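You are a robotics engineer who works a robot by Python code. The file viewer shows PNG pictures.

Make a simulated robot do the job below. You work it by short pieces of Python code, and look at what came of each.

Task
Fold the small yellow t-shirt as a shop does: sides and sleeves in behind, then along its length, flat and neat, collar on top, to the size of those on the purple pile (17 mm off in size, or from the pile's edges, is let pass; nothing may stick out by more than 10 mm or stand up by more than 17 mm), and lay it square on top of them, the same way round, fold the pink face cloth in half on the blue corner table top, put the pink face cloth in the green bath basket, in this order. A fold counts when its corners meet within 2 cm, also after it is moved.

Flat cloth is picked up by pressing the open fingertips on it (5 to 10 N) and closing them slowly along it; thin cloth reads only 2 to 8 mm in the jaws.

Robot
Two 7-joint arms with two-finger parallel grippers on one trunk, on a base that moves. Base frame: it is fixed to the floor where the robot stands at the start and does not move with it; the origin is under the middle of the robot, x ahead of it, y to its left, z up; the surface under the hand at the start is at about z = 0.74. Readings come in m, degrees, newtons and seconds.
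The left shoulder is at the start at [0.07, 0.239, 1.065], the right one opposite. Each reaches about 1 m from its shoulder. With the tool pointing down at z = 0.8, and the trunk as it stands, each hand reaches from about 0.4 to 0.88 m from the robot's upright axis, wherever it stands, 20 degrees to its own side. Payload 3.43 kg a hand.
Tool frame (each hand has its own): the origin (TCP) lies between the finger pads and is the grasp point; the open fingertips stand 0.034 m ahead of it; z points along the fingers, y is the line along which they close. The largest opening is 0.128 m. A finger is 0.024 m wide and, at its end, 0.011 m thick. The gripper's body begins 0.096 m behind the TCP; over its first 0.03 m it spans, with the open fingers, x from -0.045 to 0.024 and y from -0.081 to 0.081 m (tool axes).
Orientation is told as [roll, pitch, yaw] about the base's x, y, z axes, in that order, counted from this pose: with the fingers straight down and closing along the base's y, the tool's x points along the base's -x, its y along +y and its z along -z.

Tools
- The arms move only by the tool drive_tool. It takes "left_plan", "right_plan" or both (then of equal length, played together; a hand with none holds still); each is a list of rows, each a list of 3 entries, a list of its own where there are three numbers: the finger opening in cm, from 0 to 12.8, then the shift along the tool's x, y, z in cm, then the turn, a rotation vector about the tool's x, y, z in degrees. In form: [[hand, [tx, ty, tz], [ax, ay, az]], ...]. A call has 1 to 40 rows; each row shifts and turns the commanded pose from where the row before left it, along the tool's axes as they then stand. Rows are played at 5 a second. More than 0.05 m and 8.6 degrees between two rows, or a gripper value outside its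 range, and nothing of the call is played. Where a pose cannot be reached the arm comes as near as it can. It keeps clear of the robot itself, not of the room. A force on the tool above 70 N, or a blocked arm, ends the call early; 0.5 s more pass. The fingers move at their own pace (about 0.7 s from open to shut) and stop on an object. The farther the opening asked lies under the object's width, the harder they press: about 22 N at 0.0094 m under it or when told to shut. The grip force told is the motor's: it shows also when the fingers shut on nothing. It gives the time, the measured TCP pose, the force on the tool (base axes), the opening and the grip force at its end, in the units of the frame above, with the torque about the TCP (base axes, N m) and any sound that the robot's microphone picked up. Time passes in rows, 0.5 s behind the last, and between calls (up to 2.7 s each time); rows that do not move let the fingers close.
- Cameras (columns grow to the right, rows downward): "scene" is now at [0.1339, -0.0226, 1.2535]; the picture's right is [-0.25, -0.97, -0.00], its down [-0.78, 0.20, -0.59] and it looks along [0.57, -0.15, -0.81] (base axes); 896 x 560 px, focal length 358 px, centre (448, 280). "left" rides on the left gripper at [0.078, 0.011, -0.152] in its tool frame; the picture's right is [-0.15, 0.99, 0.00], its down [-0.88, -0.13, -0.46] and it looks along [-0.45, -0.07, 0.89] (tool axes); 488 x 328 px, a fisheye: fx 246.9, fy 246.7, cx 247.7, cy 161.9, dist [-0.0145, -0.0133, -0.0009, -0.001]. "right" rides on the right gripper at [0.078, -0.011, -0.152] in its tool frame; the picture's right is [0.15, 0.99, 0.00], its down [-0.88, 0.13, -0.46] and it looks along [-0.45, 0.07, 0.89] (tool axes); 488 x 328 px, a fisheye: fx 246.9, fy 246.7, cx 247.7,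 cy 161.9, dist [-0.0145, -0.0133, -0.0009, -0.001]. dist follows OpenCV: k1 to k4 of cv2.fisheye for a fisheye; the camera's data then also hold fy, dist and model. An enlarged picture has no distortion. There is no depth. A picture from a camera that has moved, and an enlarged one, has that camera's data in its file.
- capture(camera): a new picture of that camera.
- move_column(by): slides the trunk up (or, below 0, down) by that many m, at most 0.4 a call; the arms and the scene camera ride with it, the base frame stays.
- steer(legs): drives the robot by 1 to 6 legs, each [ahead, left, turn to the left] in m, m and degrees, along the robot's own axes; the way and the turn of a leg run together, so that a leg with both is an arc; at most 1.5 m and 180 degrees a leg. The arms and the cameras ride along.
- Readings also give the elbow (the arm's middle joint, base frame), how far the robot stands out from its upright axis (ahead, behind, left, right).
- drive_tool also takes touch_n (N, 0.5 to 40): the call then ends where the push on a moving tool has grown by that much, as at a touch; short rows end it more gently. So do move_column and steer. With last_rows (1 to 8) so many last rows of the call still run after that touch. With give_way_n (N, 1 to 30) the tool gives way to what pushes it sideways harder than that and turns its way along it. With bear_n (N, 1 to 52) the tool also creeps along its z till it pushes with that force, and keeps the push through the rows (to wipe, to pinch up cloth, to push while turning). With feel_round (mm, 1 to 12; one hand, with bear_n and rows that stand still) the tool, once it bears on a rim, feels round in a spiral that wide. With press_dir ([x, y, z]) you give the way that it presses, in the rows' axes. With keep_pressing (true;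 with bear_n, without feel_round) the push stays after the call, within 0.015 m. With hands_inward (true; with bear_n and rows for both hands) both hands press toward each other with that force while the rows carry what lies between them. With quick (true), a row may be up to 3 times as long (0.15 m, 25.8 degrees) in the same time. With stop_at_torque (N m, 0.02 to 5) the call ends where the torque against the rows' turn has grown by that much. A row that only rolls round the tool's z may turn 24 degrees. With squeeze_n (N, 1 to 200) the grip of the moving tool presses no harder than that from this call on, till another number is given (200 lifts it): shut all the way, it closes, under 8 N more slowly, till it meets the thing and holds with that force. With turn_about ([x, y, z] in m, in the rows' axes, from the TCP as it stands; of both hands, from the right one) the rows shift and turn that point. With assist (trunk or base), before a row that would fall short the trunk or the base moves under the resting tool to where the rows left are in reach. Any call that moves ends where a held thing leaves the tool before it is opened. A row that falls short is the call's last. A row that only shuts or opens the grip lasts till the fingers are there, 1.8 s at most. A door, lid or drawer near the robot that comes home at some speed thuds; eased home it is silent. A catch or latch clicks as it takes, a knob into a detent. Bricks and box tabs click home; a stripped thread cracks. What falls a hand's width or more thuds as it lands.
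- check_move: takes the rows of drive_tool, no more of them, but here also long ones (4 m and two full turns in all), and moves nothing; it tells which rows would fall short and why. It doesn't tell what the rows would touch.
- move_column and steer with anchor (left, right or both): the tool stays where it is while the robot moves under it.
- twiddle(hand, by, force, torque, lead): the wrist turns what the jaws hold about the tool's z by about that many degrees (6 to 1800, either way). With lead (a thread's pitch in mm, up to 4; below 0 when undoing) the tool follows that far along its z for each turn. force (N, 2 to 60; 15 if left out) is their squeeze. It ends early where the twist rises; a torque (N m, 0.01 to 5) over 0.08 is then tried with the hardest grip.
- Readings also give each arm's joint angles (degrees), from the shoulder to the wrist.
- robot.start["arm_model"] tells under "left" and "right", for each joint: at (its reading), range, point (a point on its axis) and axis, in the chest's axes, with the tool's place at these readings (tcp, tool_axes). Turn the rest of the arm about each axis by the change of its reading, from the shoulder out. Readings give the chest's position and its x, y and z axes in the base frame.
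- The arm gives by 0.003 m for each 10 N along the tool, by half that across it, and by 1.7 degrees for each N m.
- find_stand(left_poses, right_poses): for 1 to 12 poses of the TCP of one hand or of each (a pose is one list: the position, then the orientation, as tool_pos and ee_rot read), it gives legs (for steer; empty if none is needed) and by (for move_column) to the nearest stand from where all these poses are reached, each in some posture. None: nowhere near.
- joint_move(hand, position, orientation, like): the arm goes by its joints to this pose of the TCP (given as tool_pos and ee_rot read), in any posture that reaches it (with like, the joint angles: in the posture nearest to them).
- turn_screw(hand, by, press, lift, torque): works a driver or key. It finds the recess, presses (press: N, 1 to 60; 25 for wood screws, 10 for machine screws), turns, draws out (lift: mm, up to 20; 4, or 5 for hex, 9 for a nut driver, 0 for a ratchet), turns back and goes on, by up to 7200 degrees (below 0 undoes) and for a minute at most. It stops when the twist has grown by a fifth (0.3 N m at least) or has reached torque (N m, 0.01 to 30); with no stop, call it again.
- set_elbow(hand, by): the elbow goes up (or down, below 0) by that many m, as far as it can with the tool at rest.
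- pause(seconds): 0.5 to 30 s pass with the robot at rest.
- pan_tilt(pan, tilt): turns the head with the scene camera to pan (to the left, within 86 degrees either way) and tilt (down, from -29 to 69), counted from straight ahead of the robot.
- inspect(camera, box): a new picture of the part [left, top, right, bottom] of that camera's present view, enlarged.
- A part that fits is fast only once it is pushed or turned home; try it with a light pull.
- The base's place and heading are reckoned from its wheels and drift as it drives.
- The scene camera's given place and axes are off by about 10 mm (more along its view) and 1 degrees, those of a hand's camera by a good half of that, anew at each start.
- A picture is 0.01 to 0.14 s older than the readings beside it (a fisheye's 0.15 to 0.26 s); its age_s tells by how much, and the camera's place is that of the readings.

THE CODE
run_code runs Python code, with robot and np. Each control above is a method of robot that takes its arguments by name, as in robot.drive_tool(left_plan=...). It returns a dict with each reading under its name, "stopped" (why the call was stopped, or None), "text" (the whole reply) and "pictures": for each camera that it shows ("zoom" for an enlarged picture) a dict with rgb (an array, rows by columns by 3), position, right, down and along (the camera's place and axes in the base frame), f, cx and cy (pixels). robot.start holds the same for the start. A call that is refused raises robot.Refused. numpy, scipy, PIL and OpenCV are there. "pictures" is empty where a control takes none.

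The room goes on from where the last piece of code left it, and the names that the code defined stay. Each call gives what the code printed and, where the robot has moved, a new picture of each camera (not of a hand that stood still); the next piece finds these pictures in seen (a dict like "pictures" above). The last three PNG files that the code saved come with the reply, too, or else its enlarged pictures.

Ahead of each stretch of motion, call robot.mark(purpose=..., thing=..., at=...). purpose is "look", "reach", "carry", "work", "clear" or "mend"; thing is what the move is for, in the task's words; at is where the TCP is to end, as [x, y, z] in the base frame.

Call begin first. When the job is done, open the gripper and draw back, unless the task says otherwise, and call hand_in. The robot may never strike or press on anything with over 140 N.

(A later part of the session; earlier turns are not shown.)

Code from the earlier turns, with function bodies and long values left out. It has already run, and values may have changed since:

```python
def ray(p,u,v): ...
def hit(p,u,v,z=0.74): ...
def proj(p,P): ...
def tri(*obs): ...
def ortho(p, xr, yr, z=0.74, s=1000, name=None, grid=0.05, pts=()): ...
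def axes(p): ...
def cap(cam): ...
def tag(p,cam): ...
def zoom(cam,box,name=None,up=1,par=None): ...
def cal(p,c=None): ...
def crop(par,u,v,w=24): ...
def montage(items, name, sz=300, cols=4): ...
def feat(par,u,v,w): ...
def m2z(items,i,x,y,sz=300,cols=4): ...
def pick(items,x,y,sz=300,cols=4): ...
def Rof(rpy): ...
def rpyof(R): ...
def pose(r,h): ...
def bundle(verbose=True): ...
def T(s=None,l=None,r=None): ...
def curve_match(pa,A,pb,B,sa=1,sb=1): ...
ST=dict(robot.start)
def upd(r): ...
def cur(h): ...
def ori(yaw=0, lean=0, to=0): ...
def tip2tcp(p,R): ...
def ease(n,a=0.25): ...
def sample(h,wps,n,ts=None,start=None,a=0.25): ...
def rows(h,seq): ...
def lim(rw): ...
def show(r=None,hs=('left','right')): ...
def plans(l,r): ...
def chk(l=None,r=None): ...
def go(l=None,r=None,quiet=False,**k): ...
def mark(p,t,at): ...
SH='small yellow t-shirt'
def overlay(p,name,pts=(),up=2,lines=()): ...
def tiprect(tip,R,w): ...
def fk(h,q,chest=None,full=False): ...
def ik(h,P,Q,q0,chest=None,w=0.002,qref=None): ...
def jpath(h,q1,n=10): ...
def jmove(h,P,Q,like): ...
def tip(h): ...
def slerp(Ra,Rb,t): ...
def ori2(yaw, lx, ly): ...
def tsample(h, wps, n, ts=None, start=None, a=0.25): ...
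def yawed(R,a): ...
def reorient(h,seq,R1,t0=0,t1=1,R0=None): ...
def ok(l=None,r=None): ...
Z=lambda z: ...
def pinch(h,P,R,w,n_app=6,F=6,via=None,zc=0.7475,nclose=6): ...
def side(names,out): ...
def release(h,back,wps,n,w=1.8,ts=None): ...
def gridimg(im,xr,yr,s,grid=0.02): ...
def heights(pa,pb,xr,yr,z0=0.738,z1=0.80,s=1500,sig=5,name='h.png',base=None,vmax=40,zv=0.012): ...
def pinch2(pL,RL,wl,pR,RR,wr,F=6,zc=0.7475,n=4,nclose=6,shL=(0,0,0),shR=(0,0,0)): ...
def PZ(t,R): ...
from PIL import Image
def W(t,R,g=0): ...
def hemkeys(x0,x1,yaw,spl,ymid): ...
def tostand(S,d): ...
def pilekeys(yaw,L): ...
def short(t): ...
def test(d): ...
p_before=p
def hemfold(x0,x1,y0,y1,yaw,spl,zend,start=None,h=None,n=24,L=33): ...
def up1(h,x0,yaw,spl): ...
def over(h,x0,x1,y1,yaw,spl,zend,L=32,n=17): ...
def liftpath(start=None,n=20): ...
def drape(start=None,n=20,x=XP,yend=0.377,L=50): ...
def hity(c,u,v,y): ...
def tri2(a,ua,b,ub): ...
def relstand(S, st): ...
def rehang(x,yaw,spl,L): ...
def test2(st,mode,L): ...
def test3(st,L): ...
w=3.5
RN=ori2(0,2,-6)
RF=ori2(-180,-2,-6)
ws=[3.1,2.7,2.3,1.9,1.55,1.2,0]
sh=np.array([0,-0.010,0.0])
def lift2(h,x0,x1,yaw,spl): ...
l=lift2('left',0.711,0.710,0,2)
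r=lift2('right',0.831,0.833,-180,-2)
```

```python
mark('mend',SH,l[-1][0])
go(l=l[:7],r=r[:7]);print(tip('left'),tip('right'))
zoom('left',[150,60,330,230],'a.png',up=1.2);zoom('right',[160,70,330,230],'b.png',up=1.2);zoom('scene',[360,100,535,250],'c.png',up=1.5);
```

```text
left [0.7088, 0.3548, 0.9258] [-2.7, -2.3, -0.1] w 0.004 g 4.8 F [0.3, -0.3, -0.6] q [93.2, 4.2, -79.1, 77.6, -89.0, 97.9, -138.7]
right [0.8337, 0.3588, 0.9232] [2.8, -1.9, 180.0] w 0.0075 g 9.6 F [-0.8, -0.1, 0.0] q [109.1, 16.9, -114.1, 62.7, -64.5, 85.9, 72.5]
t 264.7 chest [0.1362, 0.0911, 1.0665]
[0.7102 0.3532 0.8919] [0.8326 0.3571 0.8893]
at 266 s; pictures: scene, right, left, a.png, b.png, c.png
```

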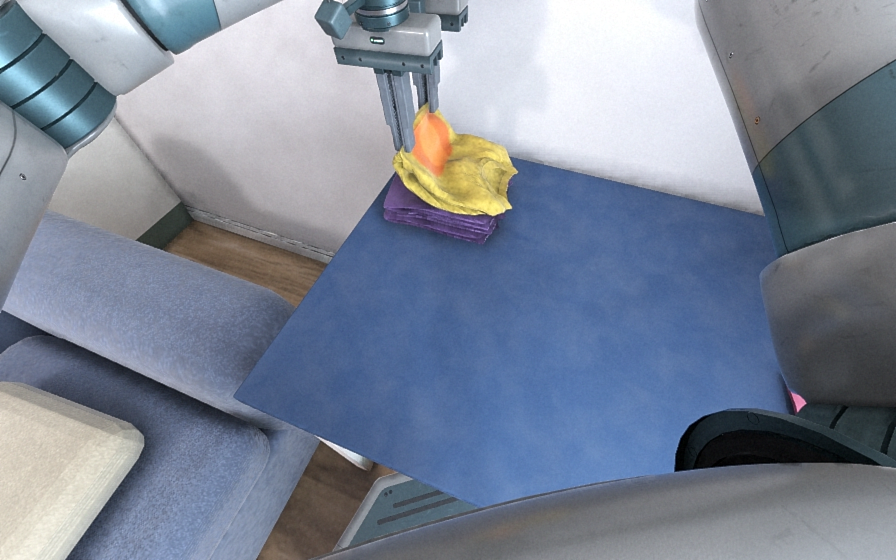

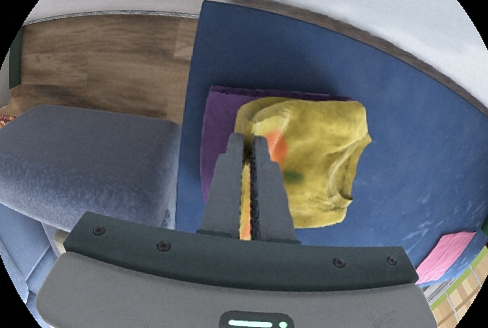

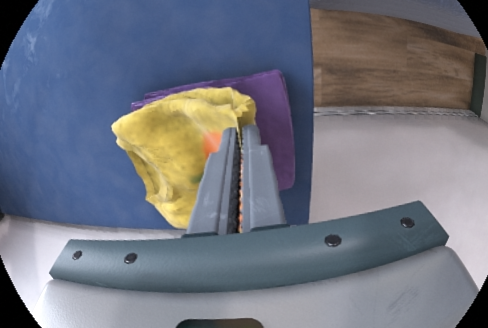

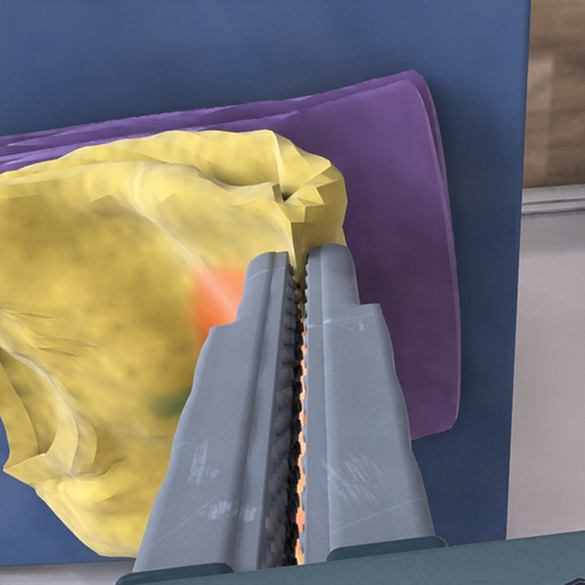

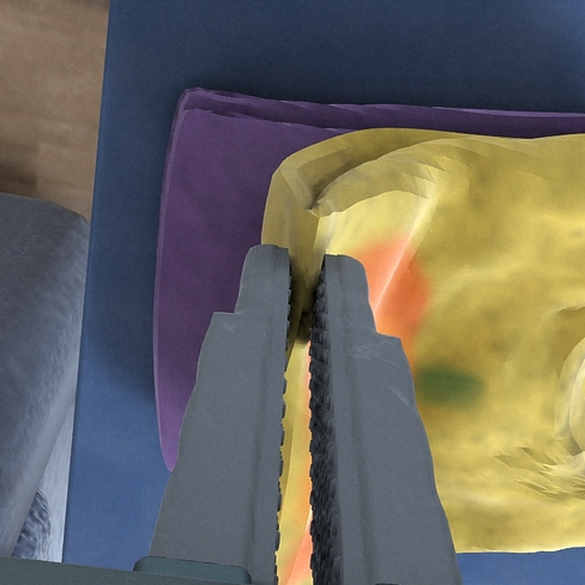

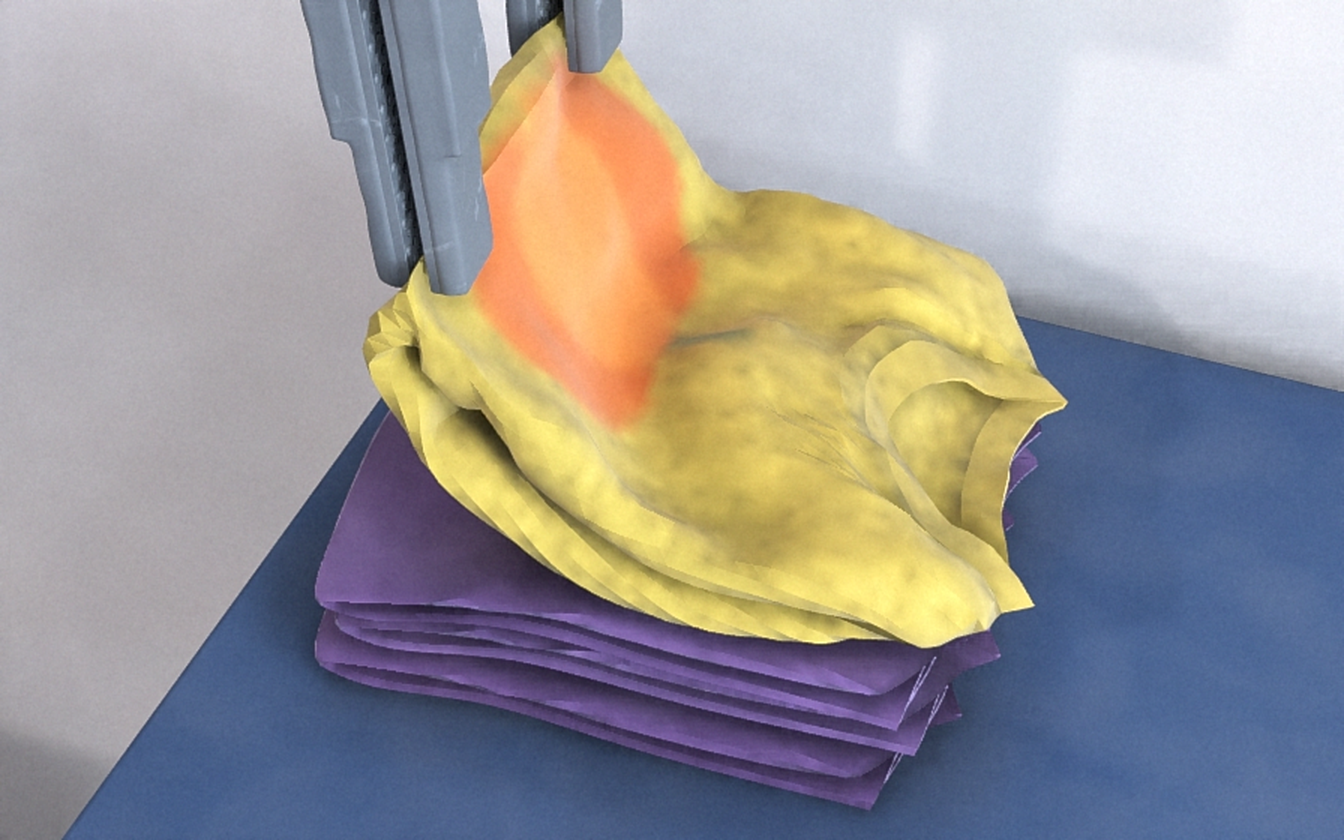

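```python
def lift3(h,x1,yaw,spl):
    return tsample(h,[([x1,0.315,0.945],ori2(yaw,spl,-2),0),([x1,0.255,0.998],ori2(yaw,spl,0),0),([x1,0.19,1.025],ori2(yaw,spl,0),0),([x1,0.145,1.015],ori2(yaw,spl,0),0)],16)
l=lift3('left',0.710,0,2);r=lift3('right',0.833,-180,-2)
if ok(l,r):
    go(l=l,r=r)
    zl=zoom('left',[130,30,350,230],'a.png',up=1.4);zr=zoom('right',[140,40,360,240],'b.png',up=1.4);zs=zoom('scene',[420,0,660,250],'c.png',up=1.6);
```

```text
{'left_plan': (np.float64(2.08), np.float64(0.5)), 'right_plan': (np.float64(2.12), np.float64(0.51))} every row is in reach
left [0.7102, 0.1447, 1.05] [0.1, -1.7, 0.3] w 0.004 g 5.4 F [0.3, -0.2, -0.5] q [112.9, -19.3, -83.5, 59.8, -72.1, 98.3, -130.3]
right [0.8341, 0.1457, 1.0503] [0.2, -2.2, 179.7] w 0.0075 g 10.1 F [-0.8, 0.3, -0.6] q [126.2, 43.3, -114.0, 86.0, -62.9, 94.9, 70.8]
t 273.0 chest [0.1364, 0.0891, 1.0663]
at 273 s; pictures: scene, right, left, a.png, b.png, c.png
```

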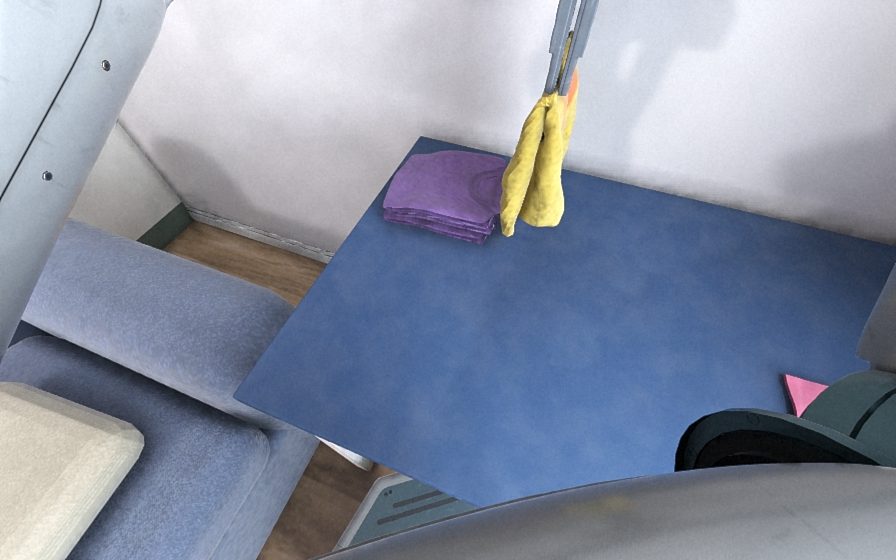

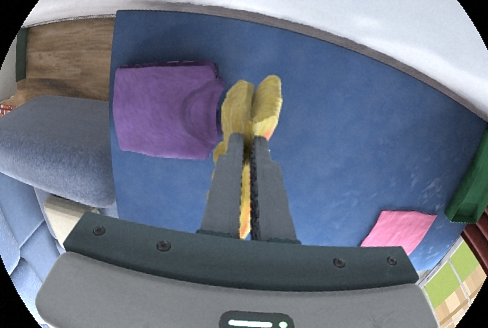

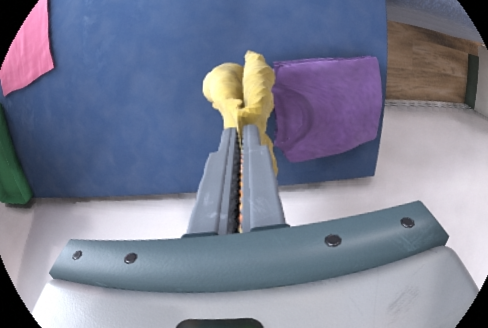

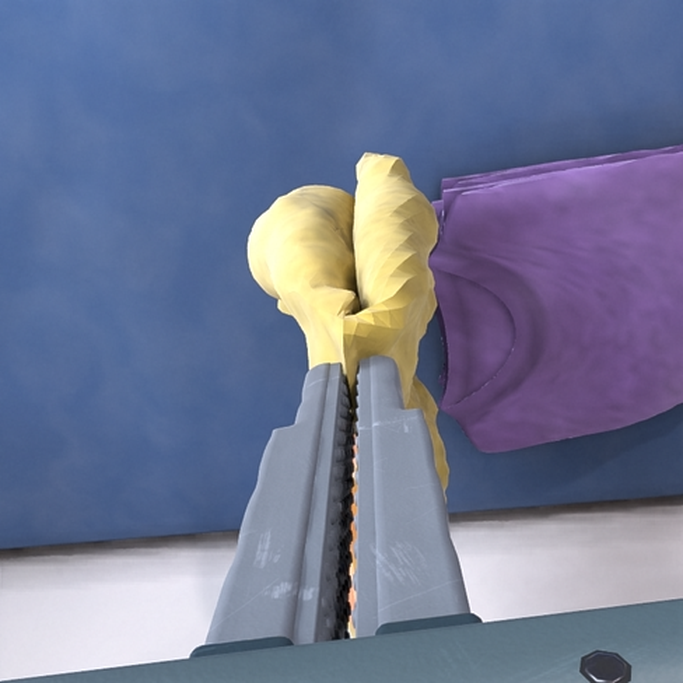

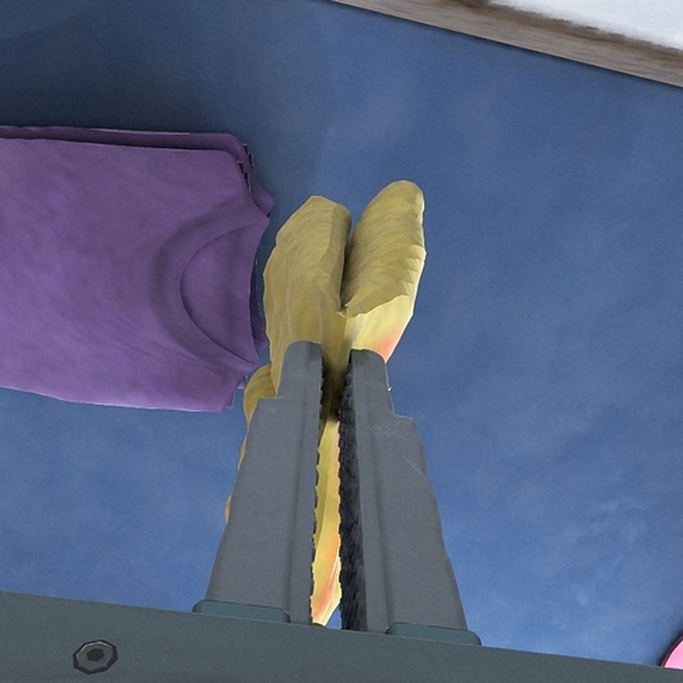

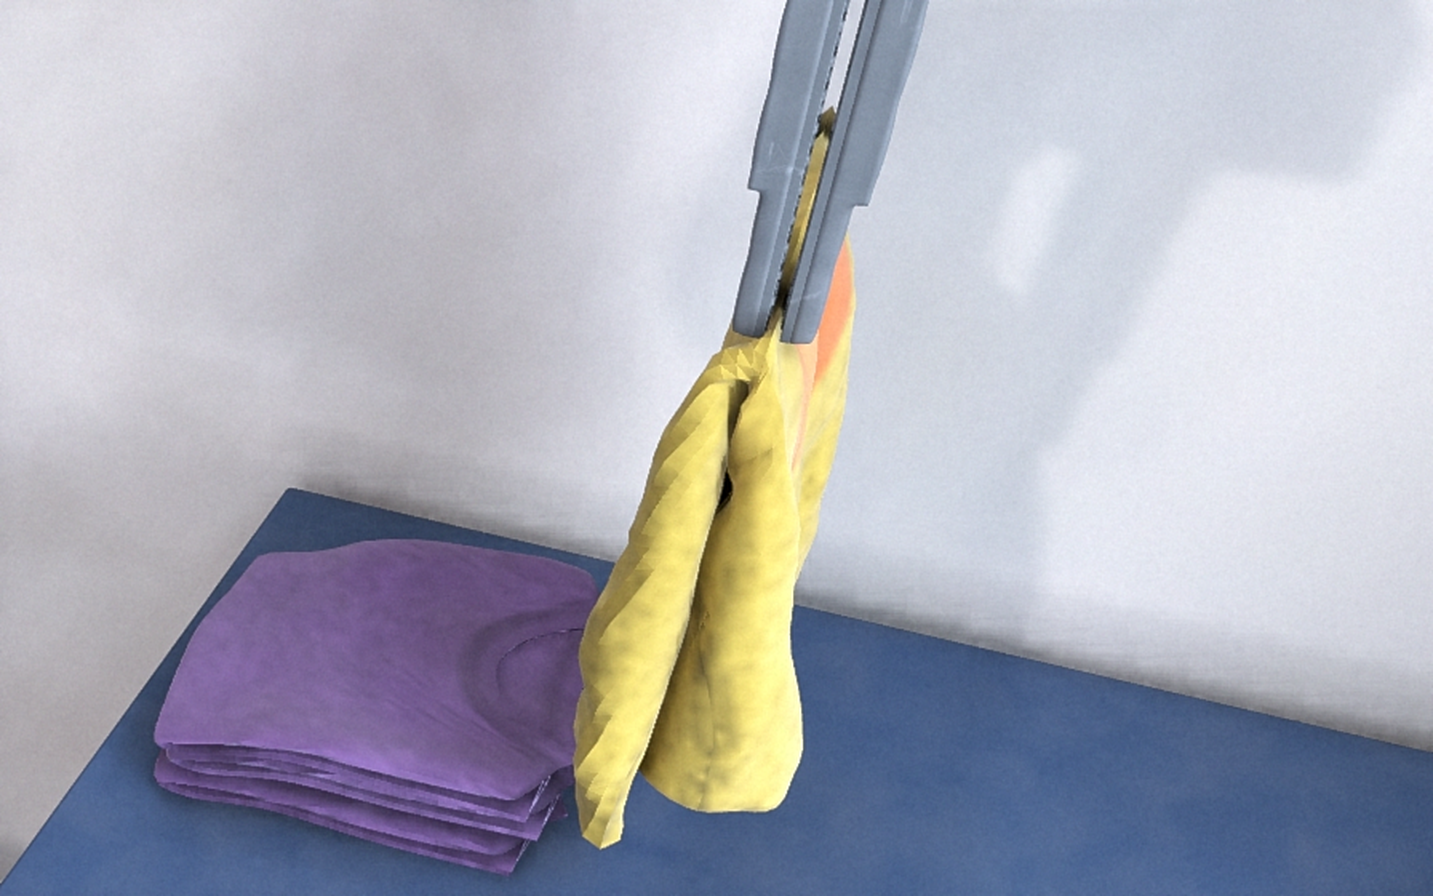

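```python
cs=cal(zs);cr=cal(zr);cl=cal(zl)
print('hem near',tri((cs,600/1.6,846/1.6),(cl,372/1.4,156/1.4)))
print('near sh',tri((cs,740/1.6,810/1.6),(cl,305/1.4,187/1.4)))
for nm,(u,v) in {'hem far':(315,197),'sh far':(405,182)}.items(): print(nm,[np.round(hit(cr,u/1.4,v/1.4,z),3) for z in (0.81,0.83,0.85)])
zpl=zoom('left',[265,45,395,175]);zpr=zoom('right',[100,50,240,170]);zp=zoom('scene',[370,135,520,255])
ims=[]
for z_ in (zp,zpl,zpr):
    ortho(cal(z_),(0.65,0.90),(0.16,0.42),0.792,1900,'a.png',0.02);ims.append(np.array(Image.open('a.png')))
Image.fromarray(np.hstack(ims)).save('a.png')
heights(cal(zpl),cal(zpr),(0.66,0.89),(0.15,0.44),z0=0.765,z1=0.82,name='b.png',s=1200,base=0.77,vmax=45,zv=0.022,sig=8);
z2=zoom('scene',[480,60,600,250],'c.png',up=1.6)
```

```text
hem near (array([0.658 , 0.1623, 0.8038]), [0.001, 0.001])
near sh (array([0.6658, 0.1161, 0.836 ]), [0.0075, 0.0075])
hem far [array([0.851, 0.16 , 0.81 ]), array([0.855, 0.16 , 0.83 ]), array([0.859, 0.16 , 0.85 ])]
sh far [array([0.867, 0.109, 0.81 ]), array([0.87 , 0.112, 0.83 ]), array([0.873, 0.114, 0.85 ])]
at 273 s; pictures: a.png, b.png, c.png
```

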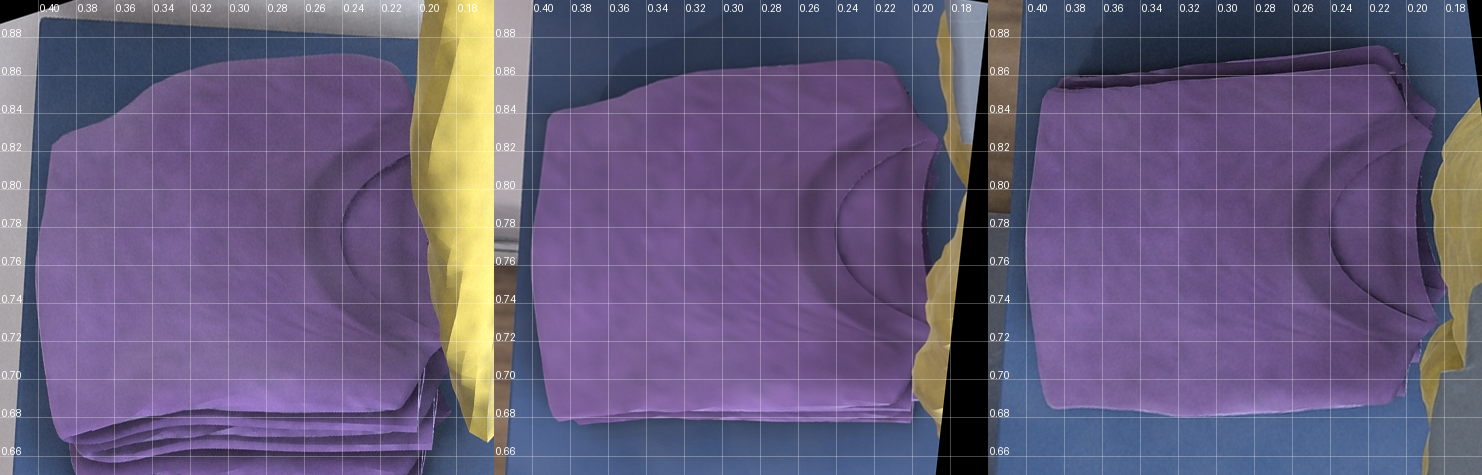

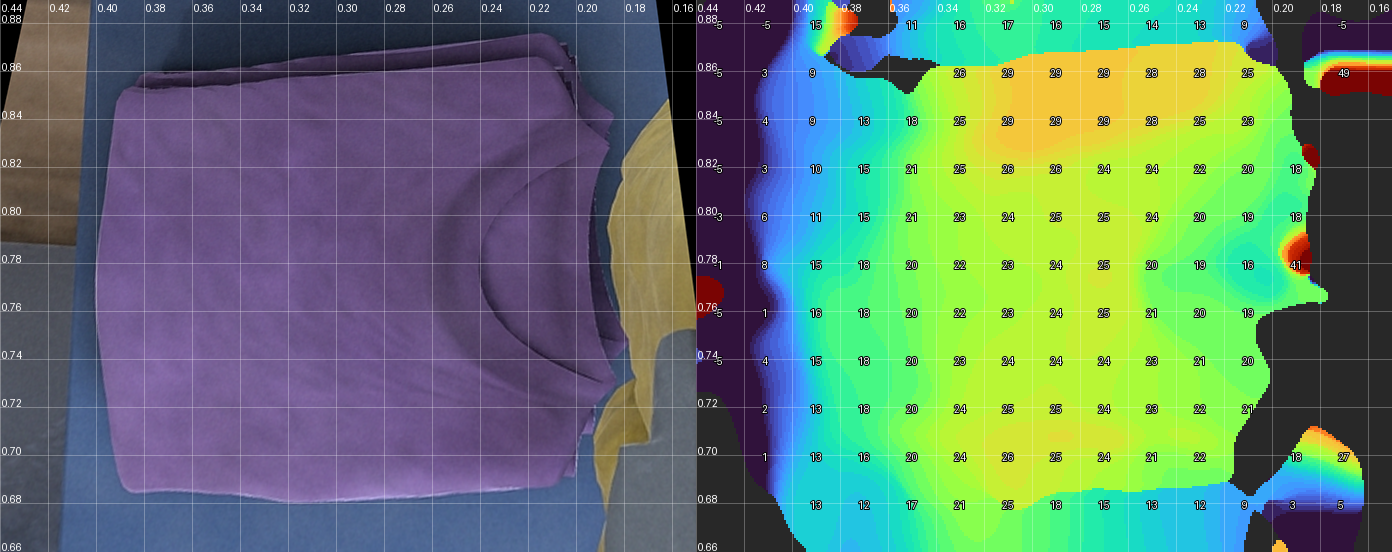

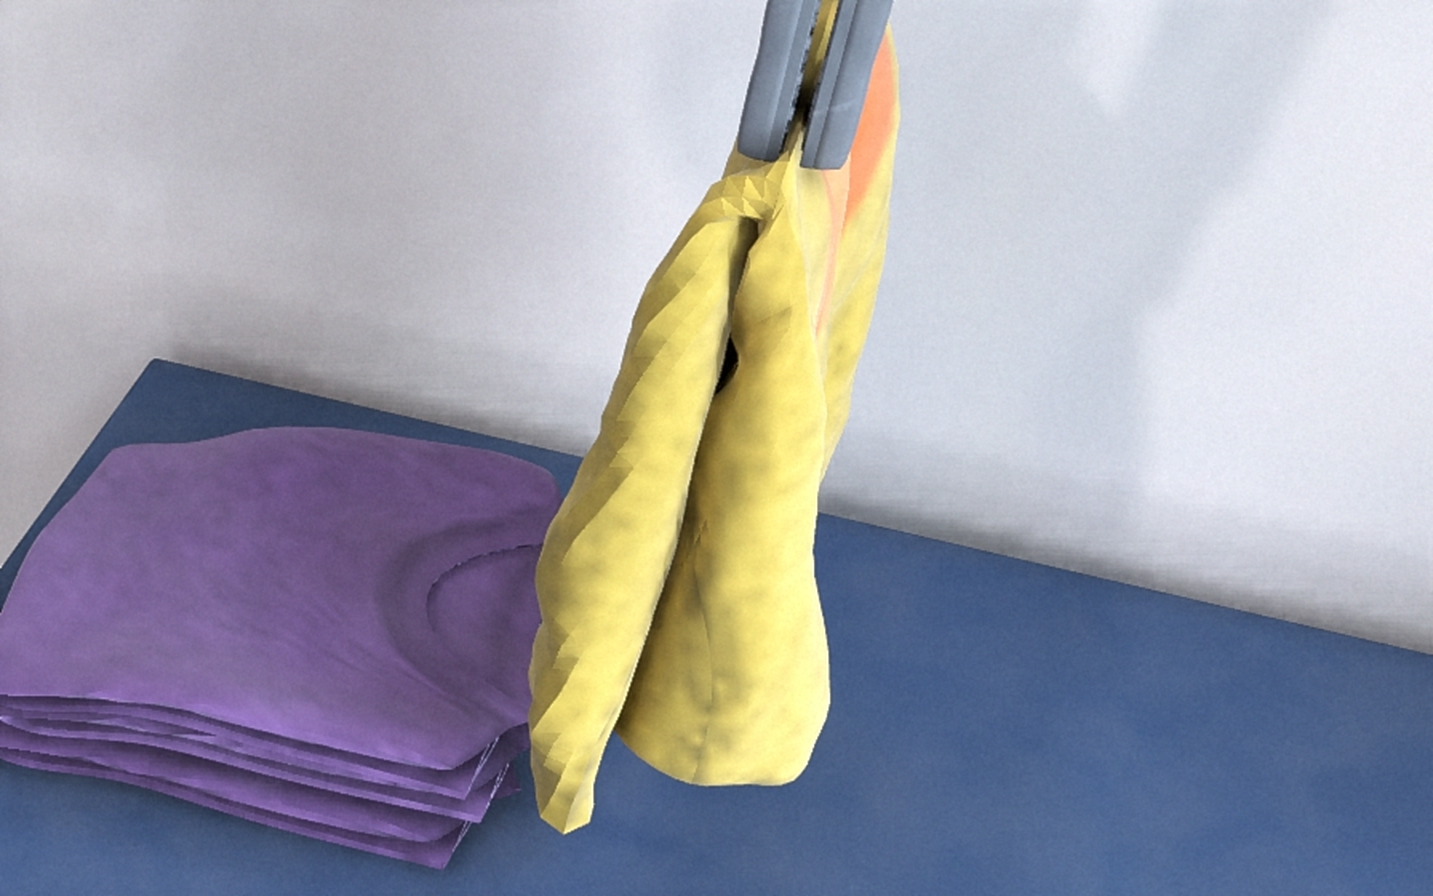

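```python
ZP=0.794
K=[(0.010,0.165,0.20,0),(0.012,0.217,0.18,3),(0.011,0.269,0.144,7),(0.009,0.308,0.108,10),(0.006,0.338,0.072,13),(0.004,0.359,0.042,14),(0.003,0.374,0.026,14)]
l=tsample('left',[([0.710+dx,y,ZP+h],ori2(0,2,-a),0) for dx,y,h,a in K],28)
r=tsample('right',[([0.833+dx,y,ZP+h],ori2(-180,-2,-a),0) for dx,y,h,a in K],28)
if ok(l,r):
    mark('mend',SH,l[-1][0])
    go(l=l,r=r)
    zl=zoom('left',[40,70,300,250],'a.png',up=1.8);zr=zoom('right',[200,70,460,255],'b.png',up=1.8);zs=zoom('scene',[370,115,545,255],'c.png',up=1.5);
```

```text
{'left_plan': (np.float64(1.44), np.float64(0.86)), 'right_plan': (np.float64(1.45), np.float64(0.86))} every row is in reach
left [0.712, 0.3821, 0.8532] [-13.9, -2.2, 0.3] w 0.004 g 5.2 F [-0.2, -1.3, 0.0] q [90.8, 10.4, -88.2, 76.2, -79.6, 82.4, -146.9]
right [0.8367, 0.3821, 0.853] [13.8, -2.0, 179.6] w 0.0075 g 9.3 F [-1.5, -0.1, -0.8] q [101.4, 5.3, -119.0, 45.6, -65.6, 92.3, 67.3]
t 280.4 chest [0.1361, 0.0916, 1.0661]
at 282 s; pictures: scene, right, left, a.png, b.png, c.png
```

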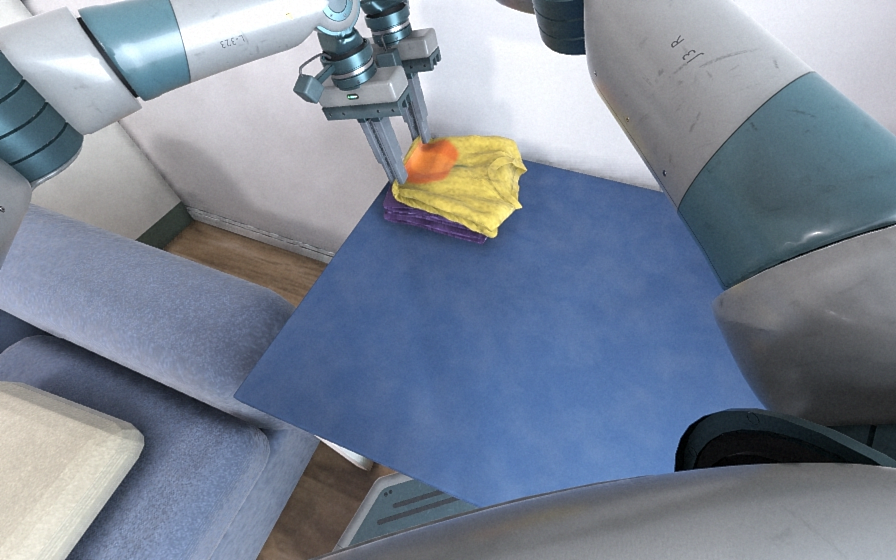

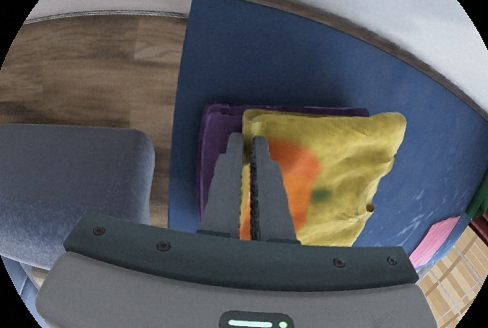

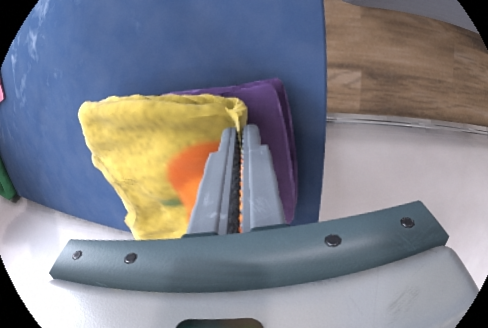

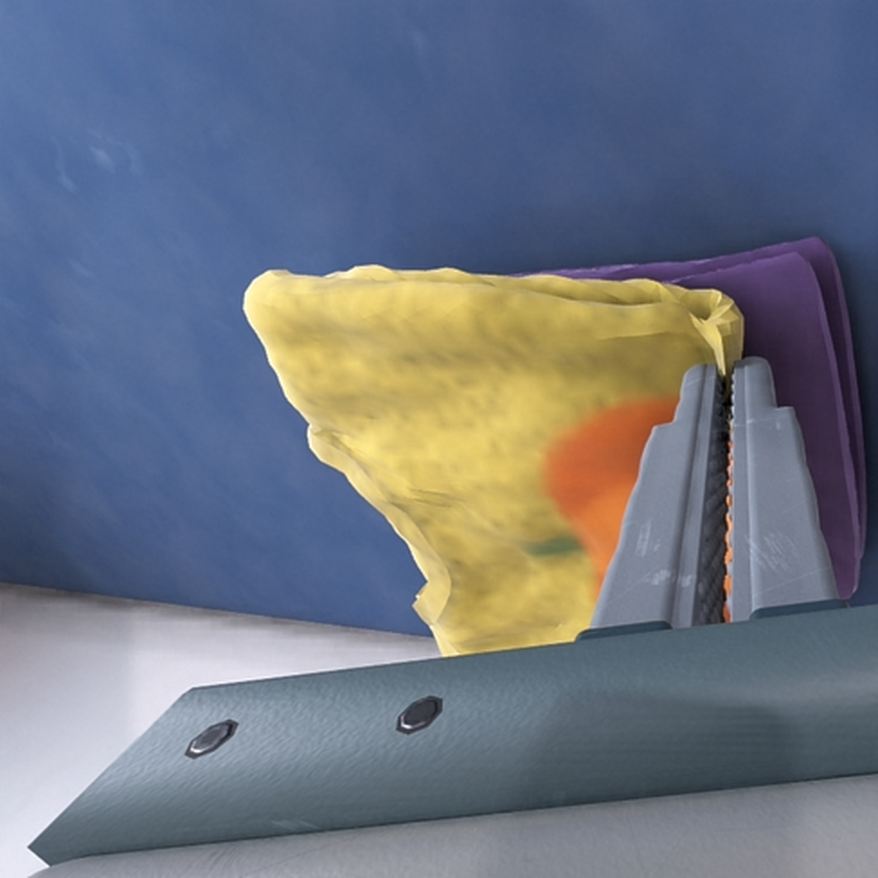

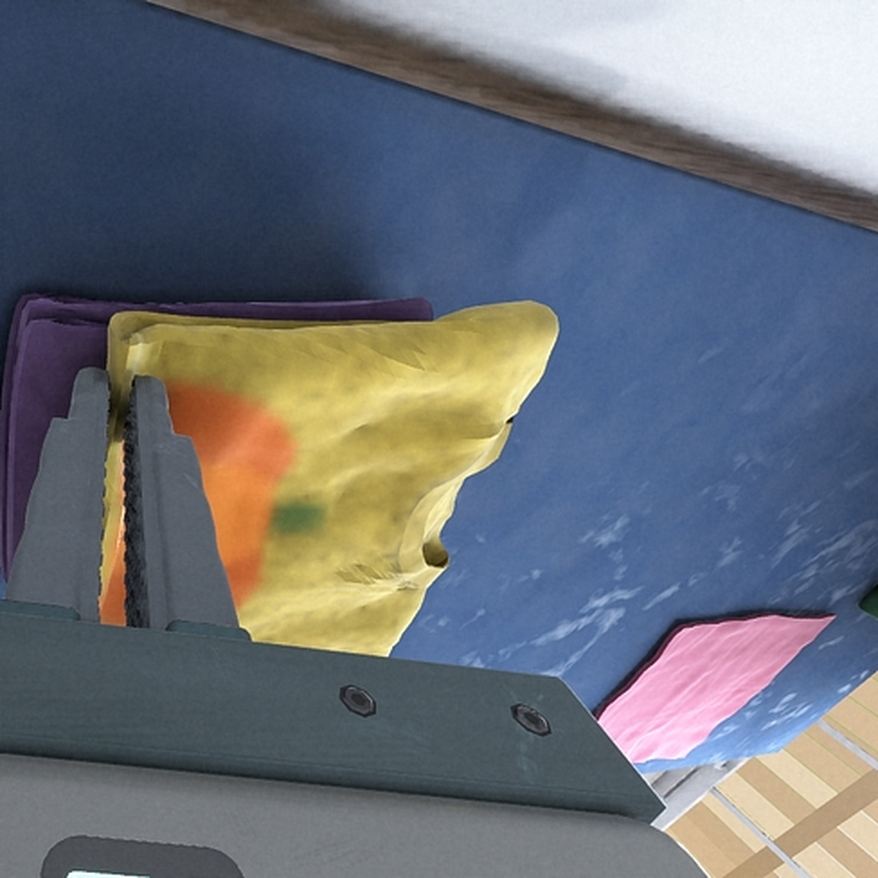

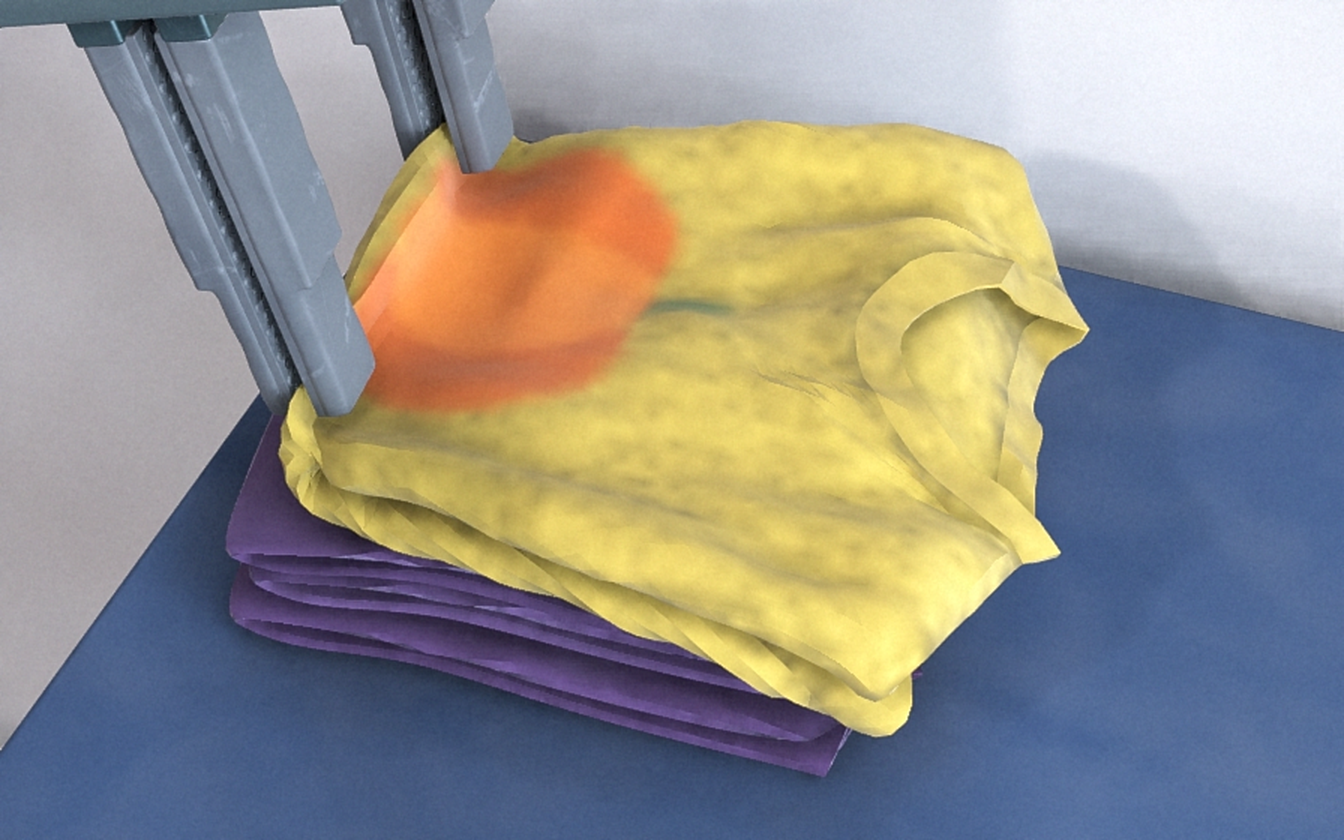

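```python
cs=cal(zs);cr=cal(zr);cl=cal(zl)
print('near sh',tri((cs,880/1.5,697/1.5),(cl,262/1.8,285/1.8)))
print('near hem',tri((cs,893/1.5,733/1.5),(cl,280/1.8,272/1.8)))
print('near tip',tri((cs,1060/1.5,553/1.5),(cr,447/1.8,563/1.8)))
print('far sh',tri((cs,1012/1.5,155/1.5),(cr,555/1.8,318/1.8)))
ims=[]
for z_ in (cs,cl,cr):
    ortho(z_,(0.62,0.92),(0.13,0.42),0.815,1700,'a.png',0.02);ims.append(np.array(Image.open('a.png')))
Image.fromarray(np.hstack(ims)).save('a.png')
heights(cs,cl,(0.63,0.90),(0.14,0.42),z0=0.775,z1=0.86,name='b.png',s=1200,base=0.794,vmax=55,zv=0.02);
heights(cs,cr,(0.63,0.90),(0.14,0.42),z0=0.775,z1=0.86,name='c.png',s=1200,base=0.794,vmax=55,zv=0.02);
```

```text
near sh (array([0.6603, 0.1898, 0.8079]), [0.003, 0.003])
near hem (array([0.6589, 0.185 , 0.7953]), [0.0021, 0.0021])
near tip (array([0.732 , 0.1553, 0.802 ]), [0.0007, 0.0007])
far sh (array([0.8835, 0.2033, 0.825 ]), [0.0002, 0.0002])
at 282 s; pictures: a.png, b.png, c.png
```

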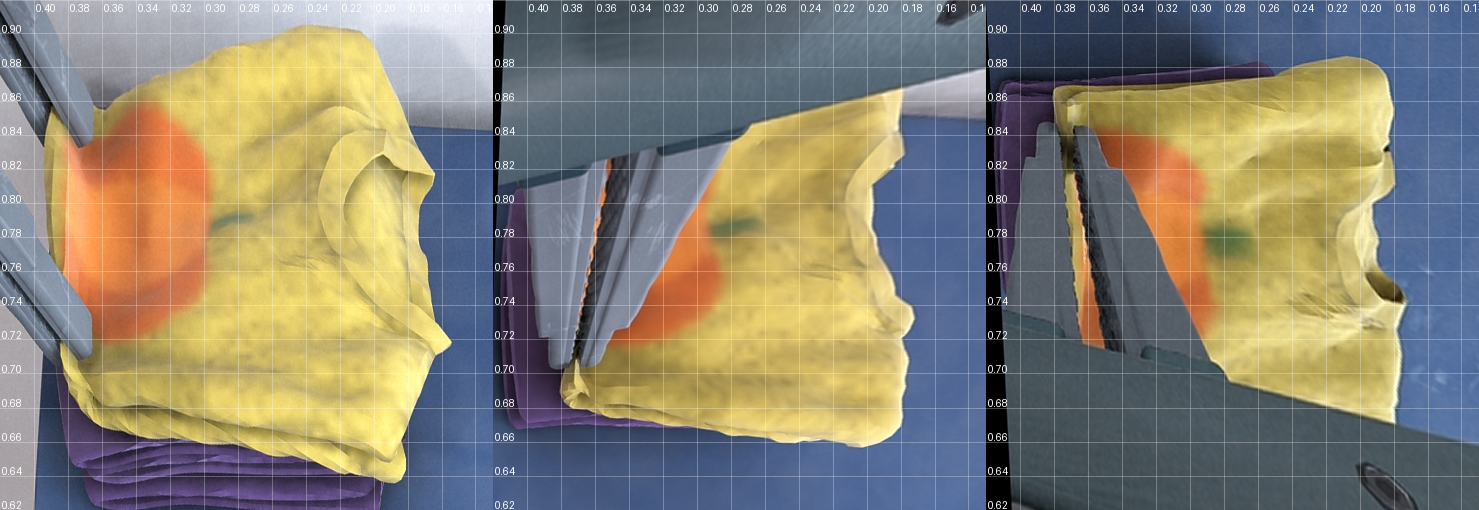

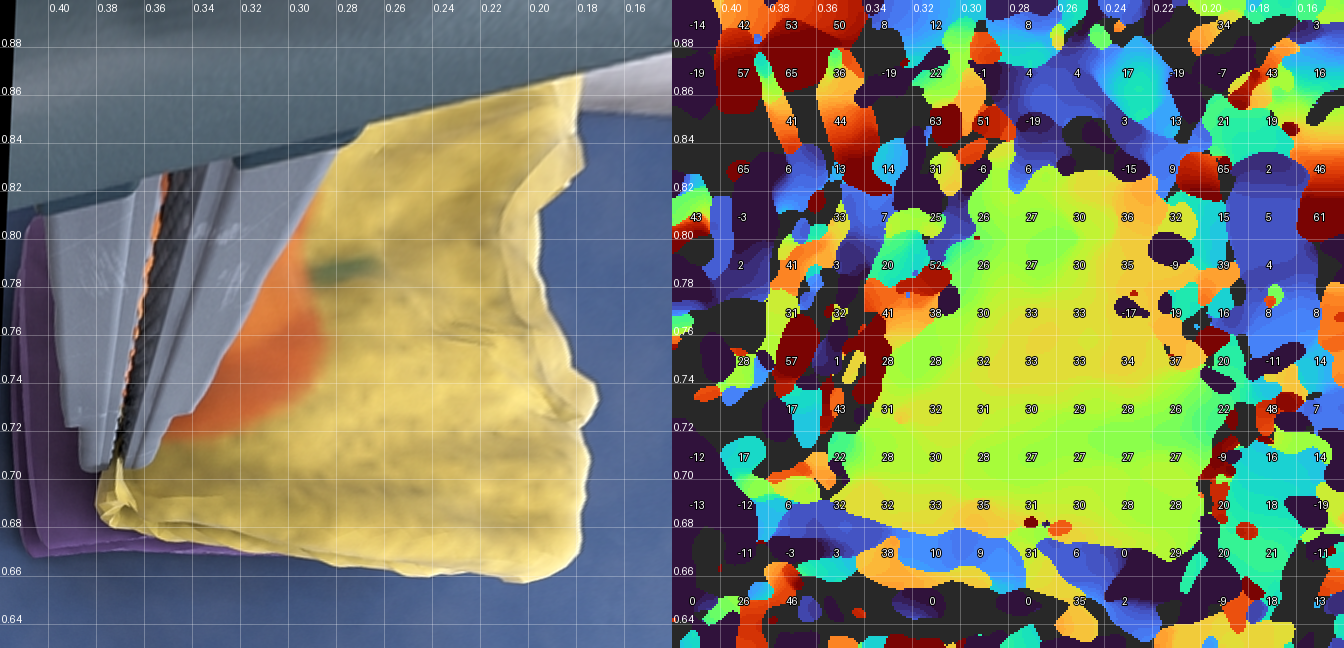

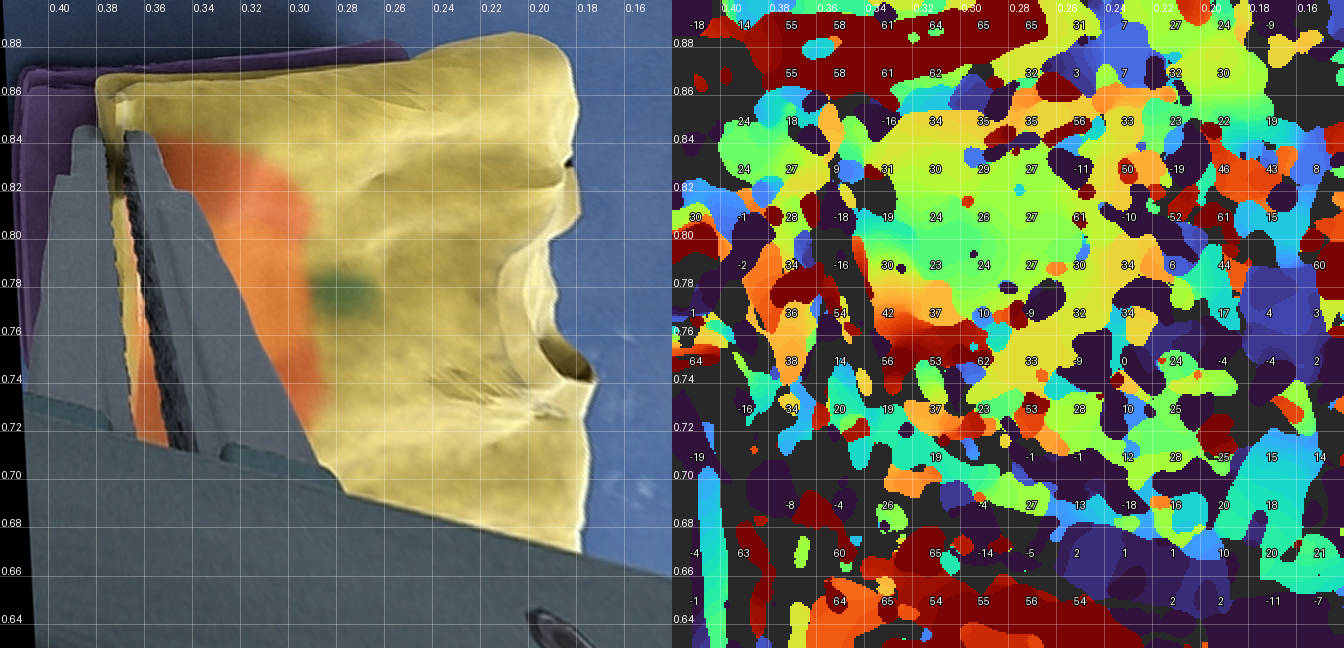

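```python
p3=cap('scene')
def plane(c,a,b):
    o,d1=ray(c,*a);_,d2=ray(c,*b);n=np.cross(d1,d2);n/=np.linalg.norm(n);return n,n@o
n1,d1=plane(cal(p_before),(228,447),(212,559));n3,d3=plane(cal(p3),(322,438),(258,559))
for x in (0.1,0.25,0.35):
    print('sofa edge',x,np.round(np.linalg.solve(np.array([n1[1:],n3[1:]]),[d1-n1[0]*x,d3-n3[0]*x]),3))
for z in (0,0.1,0.2,0.3): print(z,np.round(hit(cal(p3),258,559,z),3),np.round(hit(cal(p_before),212,559,z),3))
XC=0.56
def K2(x,yaw,spl):
    hang=[W([x+0.2,0.30,0.98],ori2(yaw,spl,0)),W([x,0.36,1.0],ori2(yaw,spl,0))]
    lay=[W([x,0.36,1.0],ori2(yaw,spl,0)),W([x,0.22,0.87],ori2(yaw,spl,8)),W([x,0.10,0.76],ori2(yaw,spl,15)),W([x,0.12,0.85],ori2(yaw,spl,0))]
    opn=[W([x,0.27,0.76],ori2(yaw,spl,-3)),W([x,0.09,0.90],ori2(yaw,spl,0)),W([x,-0.11,0.76],ori2(yaw,spl,5)),W([x,-0.12,0.83],ori2(yaw,spl,0))]
    return hang,lay,opn
hL,lL,oL=K2(XC-0.062,0,2);hR,lR,oR=K2(XC+0.061,-180,-2)
def tx(t): return ' | '.join(x.split('; no clear')[0].split('; another')[0] for x in t.split('\n'))
print('here',tx(robot.check_move(**plans(hL+lL+oL,hR+lR+oR))['text']))
for st in [(0.05,0.10,8),(0.05,0.09,5),(0.03,0.09,5),(0.06,0.08,8),(0.04,0.08,10)]:
    print(st,tx(robot.check_move(**plans(relstand(lL+oL,st),relstand(lR+oR,st)))['text']))
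```

```text
sofa edge 0.1 [0.577 0.079]
sofa edge 0.25 [0.578 0.059]
sofa edge 0.35 [0.578 0.045]
0 [0.038 0.609 0.   ] [0.231 0.609 0.   ]
0.1 [0.056 0.571 0.1  ] [0.223 0.558 0.1  ]
0.2 [0.073 0.534 0.2  ] [0.215 0.507 0.2  ]
0.3 [0.091 0.496 0.3  ] [0.207 0.456 0.3  ]
here left hand would fall short: row 9, 10 (row 9: joint 2 at its end (1 is at the shoulder); short by 0.171 m and 3.0 degrees
(0.05, 0.1, 8) every row is in reach
(0.05, 0.09, 5) every row is in reach
(0.03, 0.09, 5) every row is in reach
(0.06, 0.08, 8) every row is in reach
(0.04, 0.08, 10) every row is in reach
at 285 s; pictures: scene
```

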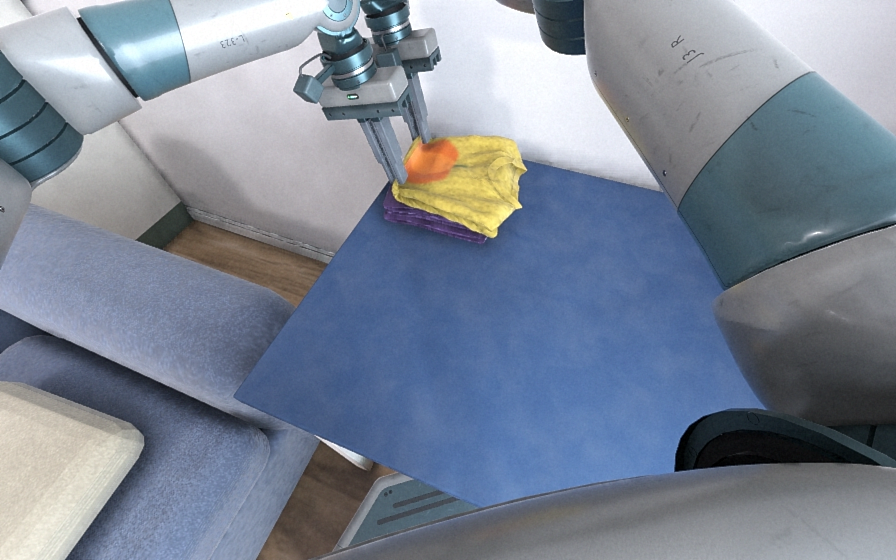

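```python
XC=0.562
def K3(x,yaw,spl,Lend):
    a=[W([x+0.2,0.32,0.98],ori2(yaw,spl,0)),W([x,0.44,0.98],ori2(yaw,spl,0)),W([x,0.32,0.87],ori2(yaw,spl,8)),W([x,0.19,0.76],ori2(yaw,spl,15)),W([x,0.22,0.85],ori2(yaw,spl,0))]
    b=[W([x,0.37,0.76],ori2(yaw,spl,-3)),W([x,0.19,0.90],ori2(yaw,spl,0)),W([x,-0.01,0.755],ori2(yaw,spl,Lend)),W([x,-0.01,0.80],ori2(yaw,spl,Lend))]
    return a+b
for Le in (0,-8,-15,-22):
    print(Le,tx(robot.check_move(**plans(K3(XC-0.062,0,2,Le),K3(XC+0.061,-180,-2,10)))['text']))
def K4(dx,yaw,spl,Lh):
    return [W([0.76+dx,0.32,0.98],ori2(yaw,spl,0)),W([XC+dx,0.37,0.745],ori2(yaw,spl,0)),W([0.58+dx,0.28,0.93],ori2(yaw,spl,0)),W([0.66+dx,0.17,1.08],ori2(yaw,spl,Lh)),W([0.774+dx,0.145,1.155],ori2(yaw,spl,Lh)),W([0.774+dx,0.38,1.09],ori2(yaw,spl,0)),W([0.774+dx,0.41,0.98],ori2(yaw,spl,0)),W([0.774+dx,0.30,0.92],ori2(yaw,spl,20)),W([0.774+dx,0.22,0.825],ori2(yaw,spl,35)),W([0.774+dx,0.19,0.86],ori2(yaw,spl,35))]
for dz in (0,0.1,0.18):
  for Lh in (0,-15):
    st=tuple(ST['robot x, y, heading'])+(dz,)
    print(dz,Lh,tx(robot.check_move(**plans(relstand(K4(-0.07,0,1,Lh),st),relstand(K4(0.07,-180,-1,0),st)))['text']))
```

```text
0 left hand would fall short: row 8, 9 (row 8: joint 2 at its end (1 is at the shoulder); short by 0.04 m and 0.0 degrees
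-8 every row is in reach
-15 every row is in reach
-22 every row is in reach
0 0 left hand would fall short: row 5, 9, 10 (row 5: the arm would meet the robot's body; short by 0.03 m and 0.0 degrees
0 -15 left hand would fall short: row 9, 10 (row 9: joint 2, 6 at its end (1 is at the shoulder); short by 0.028 m and 3.0 degrees
0.1 0 left hand would fall short: row 9, 10 (row 9: joint 2, 6 at its end (1 is at the shoulder); short by 0.029 m and 3.0 degrees
0.1 -15 left hand would fall short: row 9, 10 (row 9: joint 2, 6 at its end (1 is at the shoulder); short by 0.029 m and 3.0 degrees
0.18 0 left hand would fall short: row 9, 10 (row 9: the arm would meet the robot's body; short by 0.037 m and 4.0 degrees
0.18 -15 left hand would fall short: row 9, 10 (row 9: the arm would meet the robot's body; short by 0.037 m and 4.0 degrees
at 285 s; pictures: scene
```

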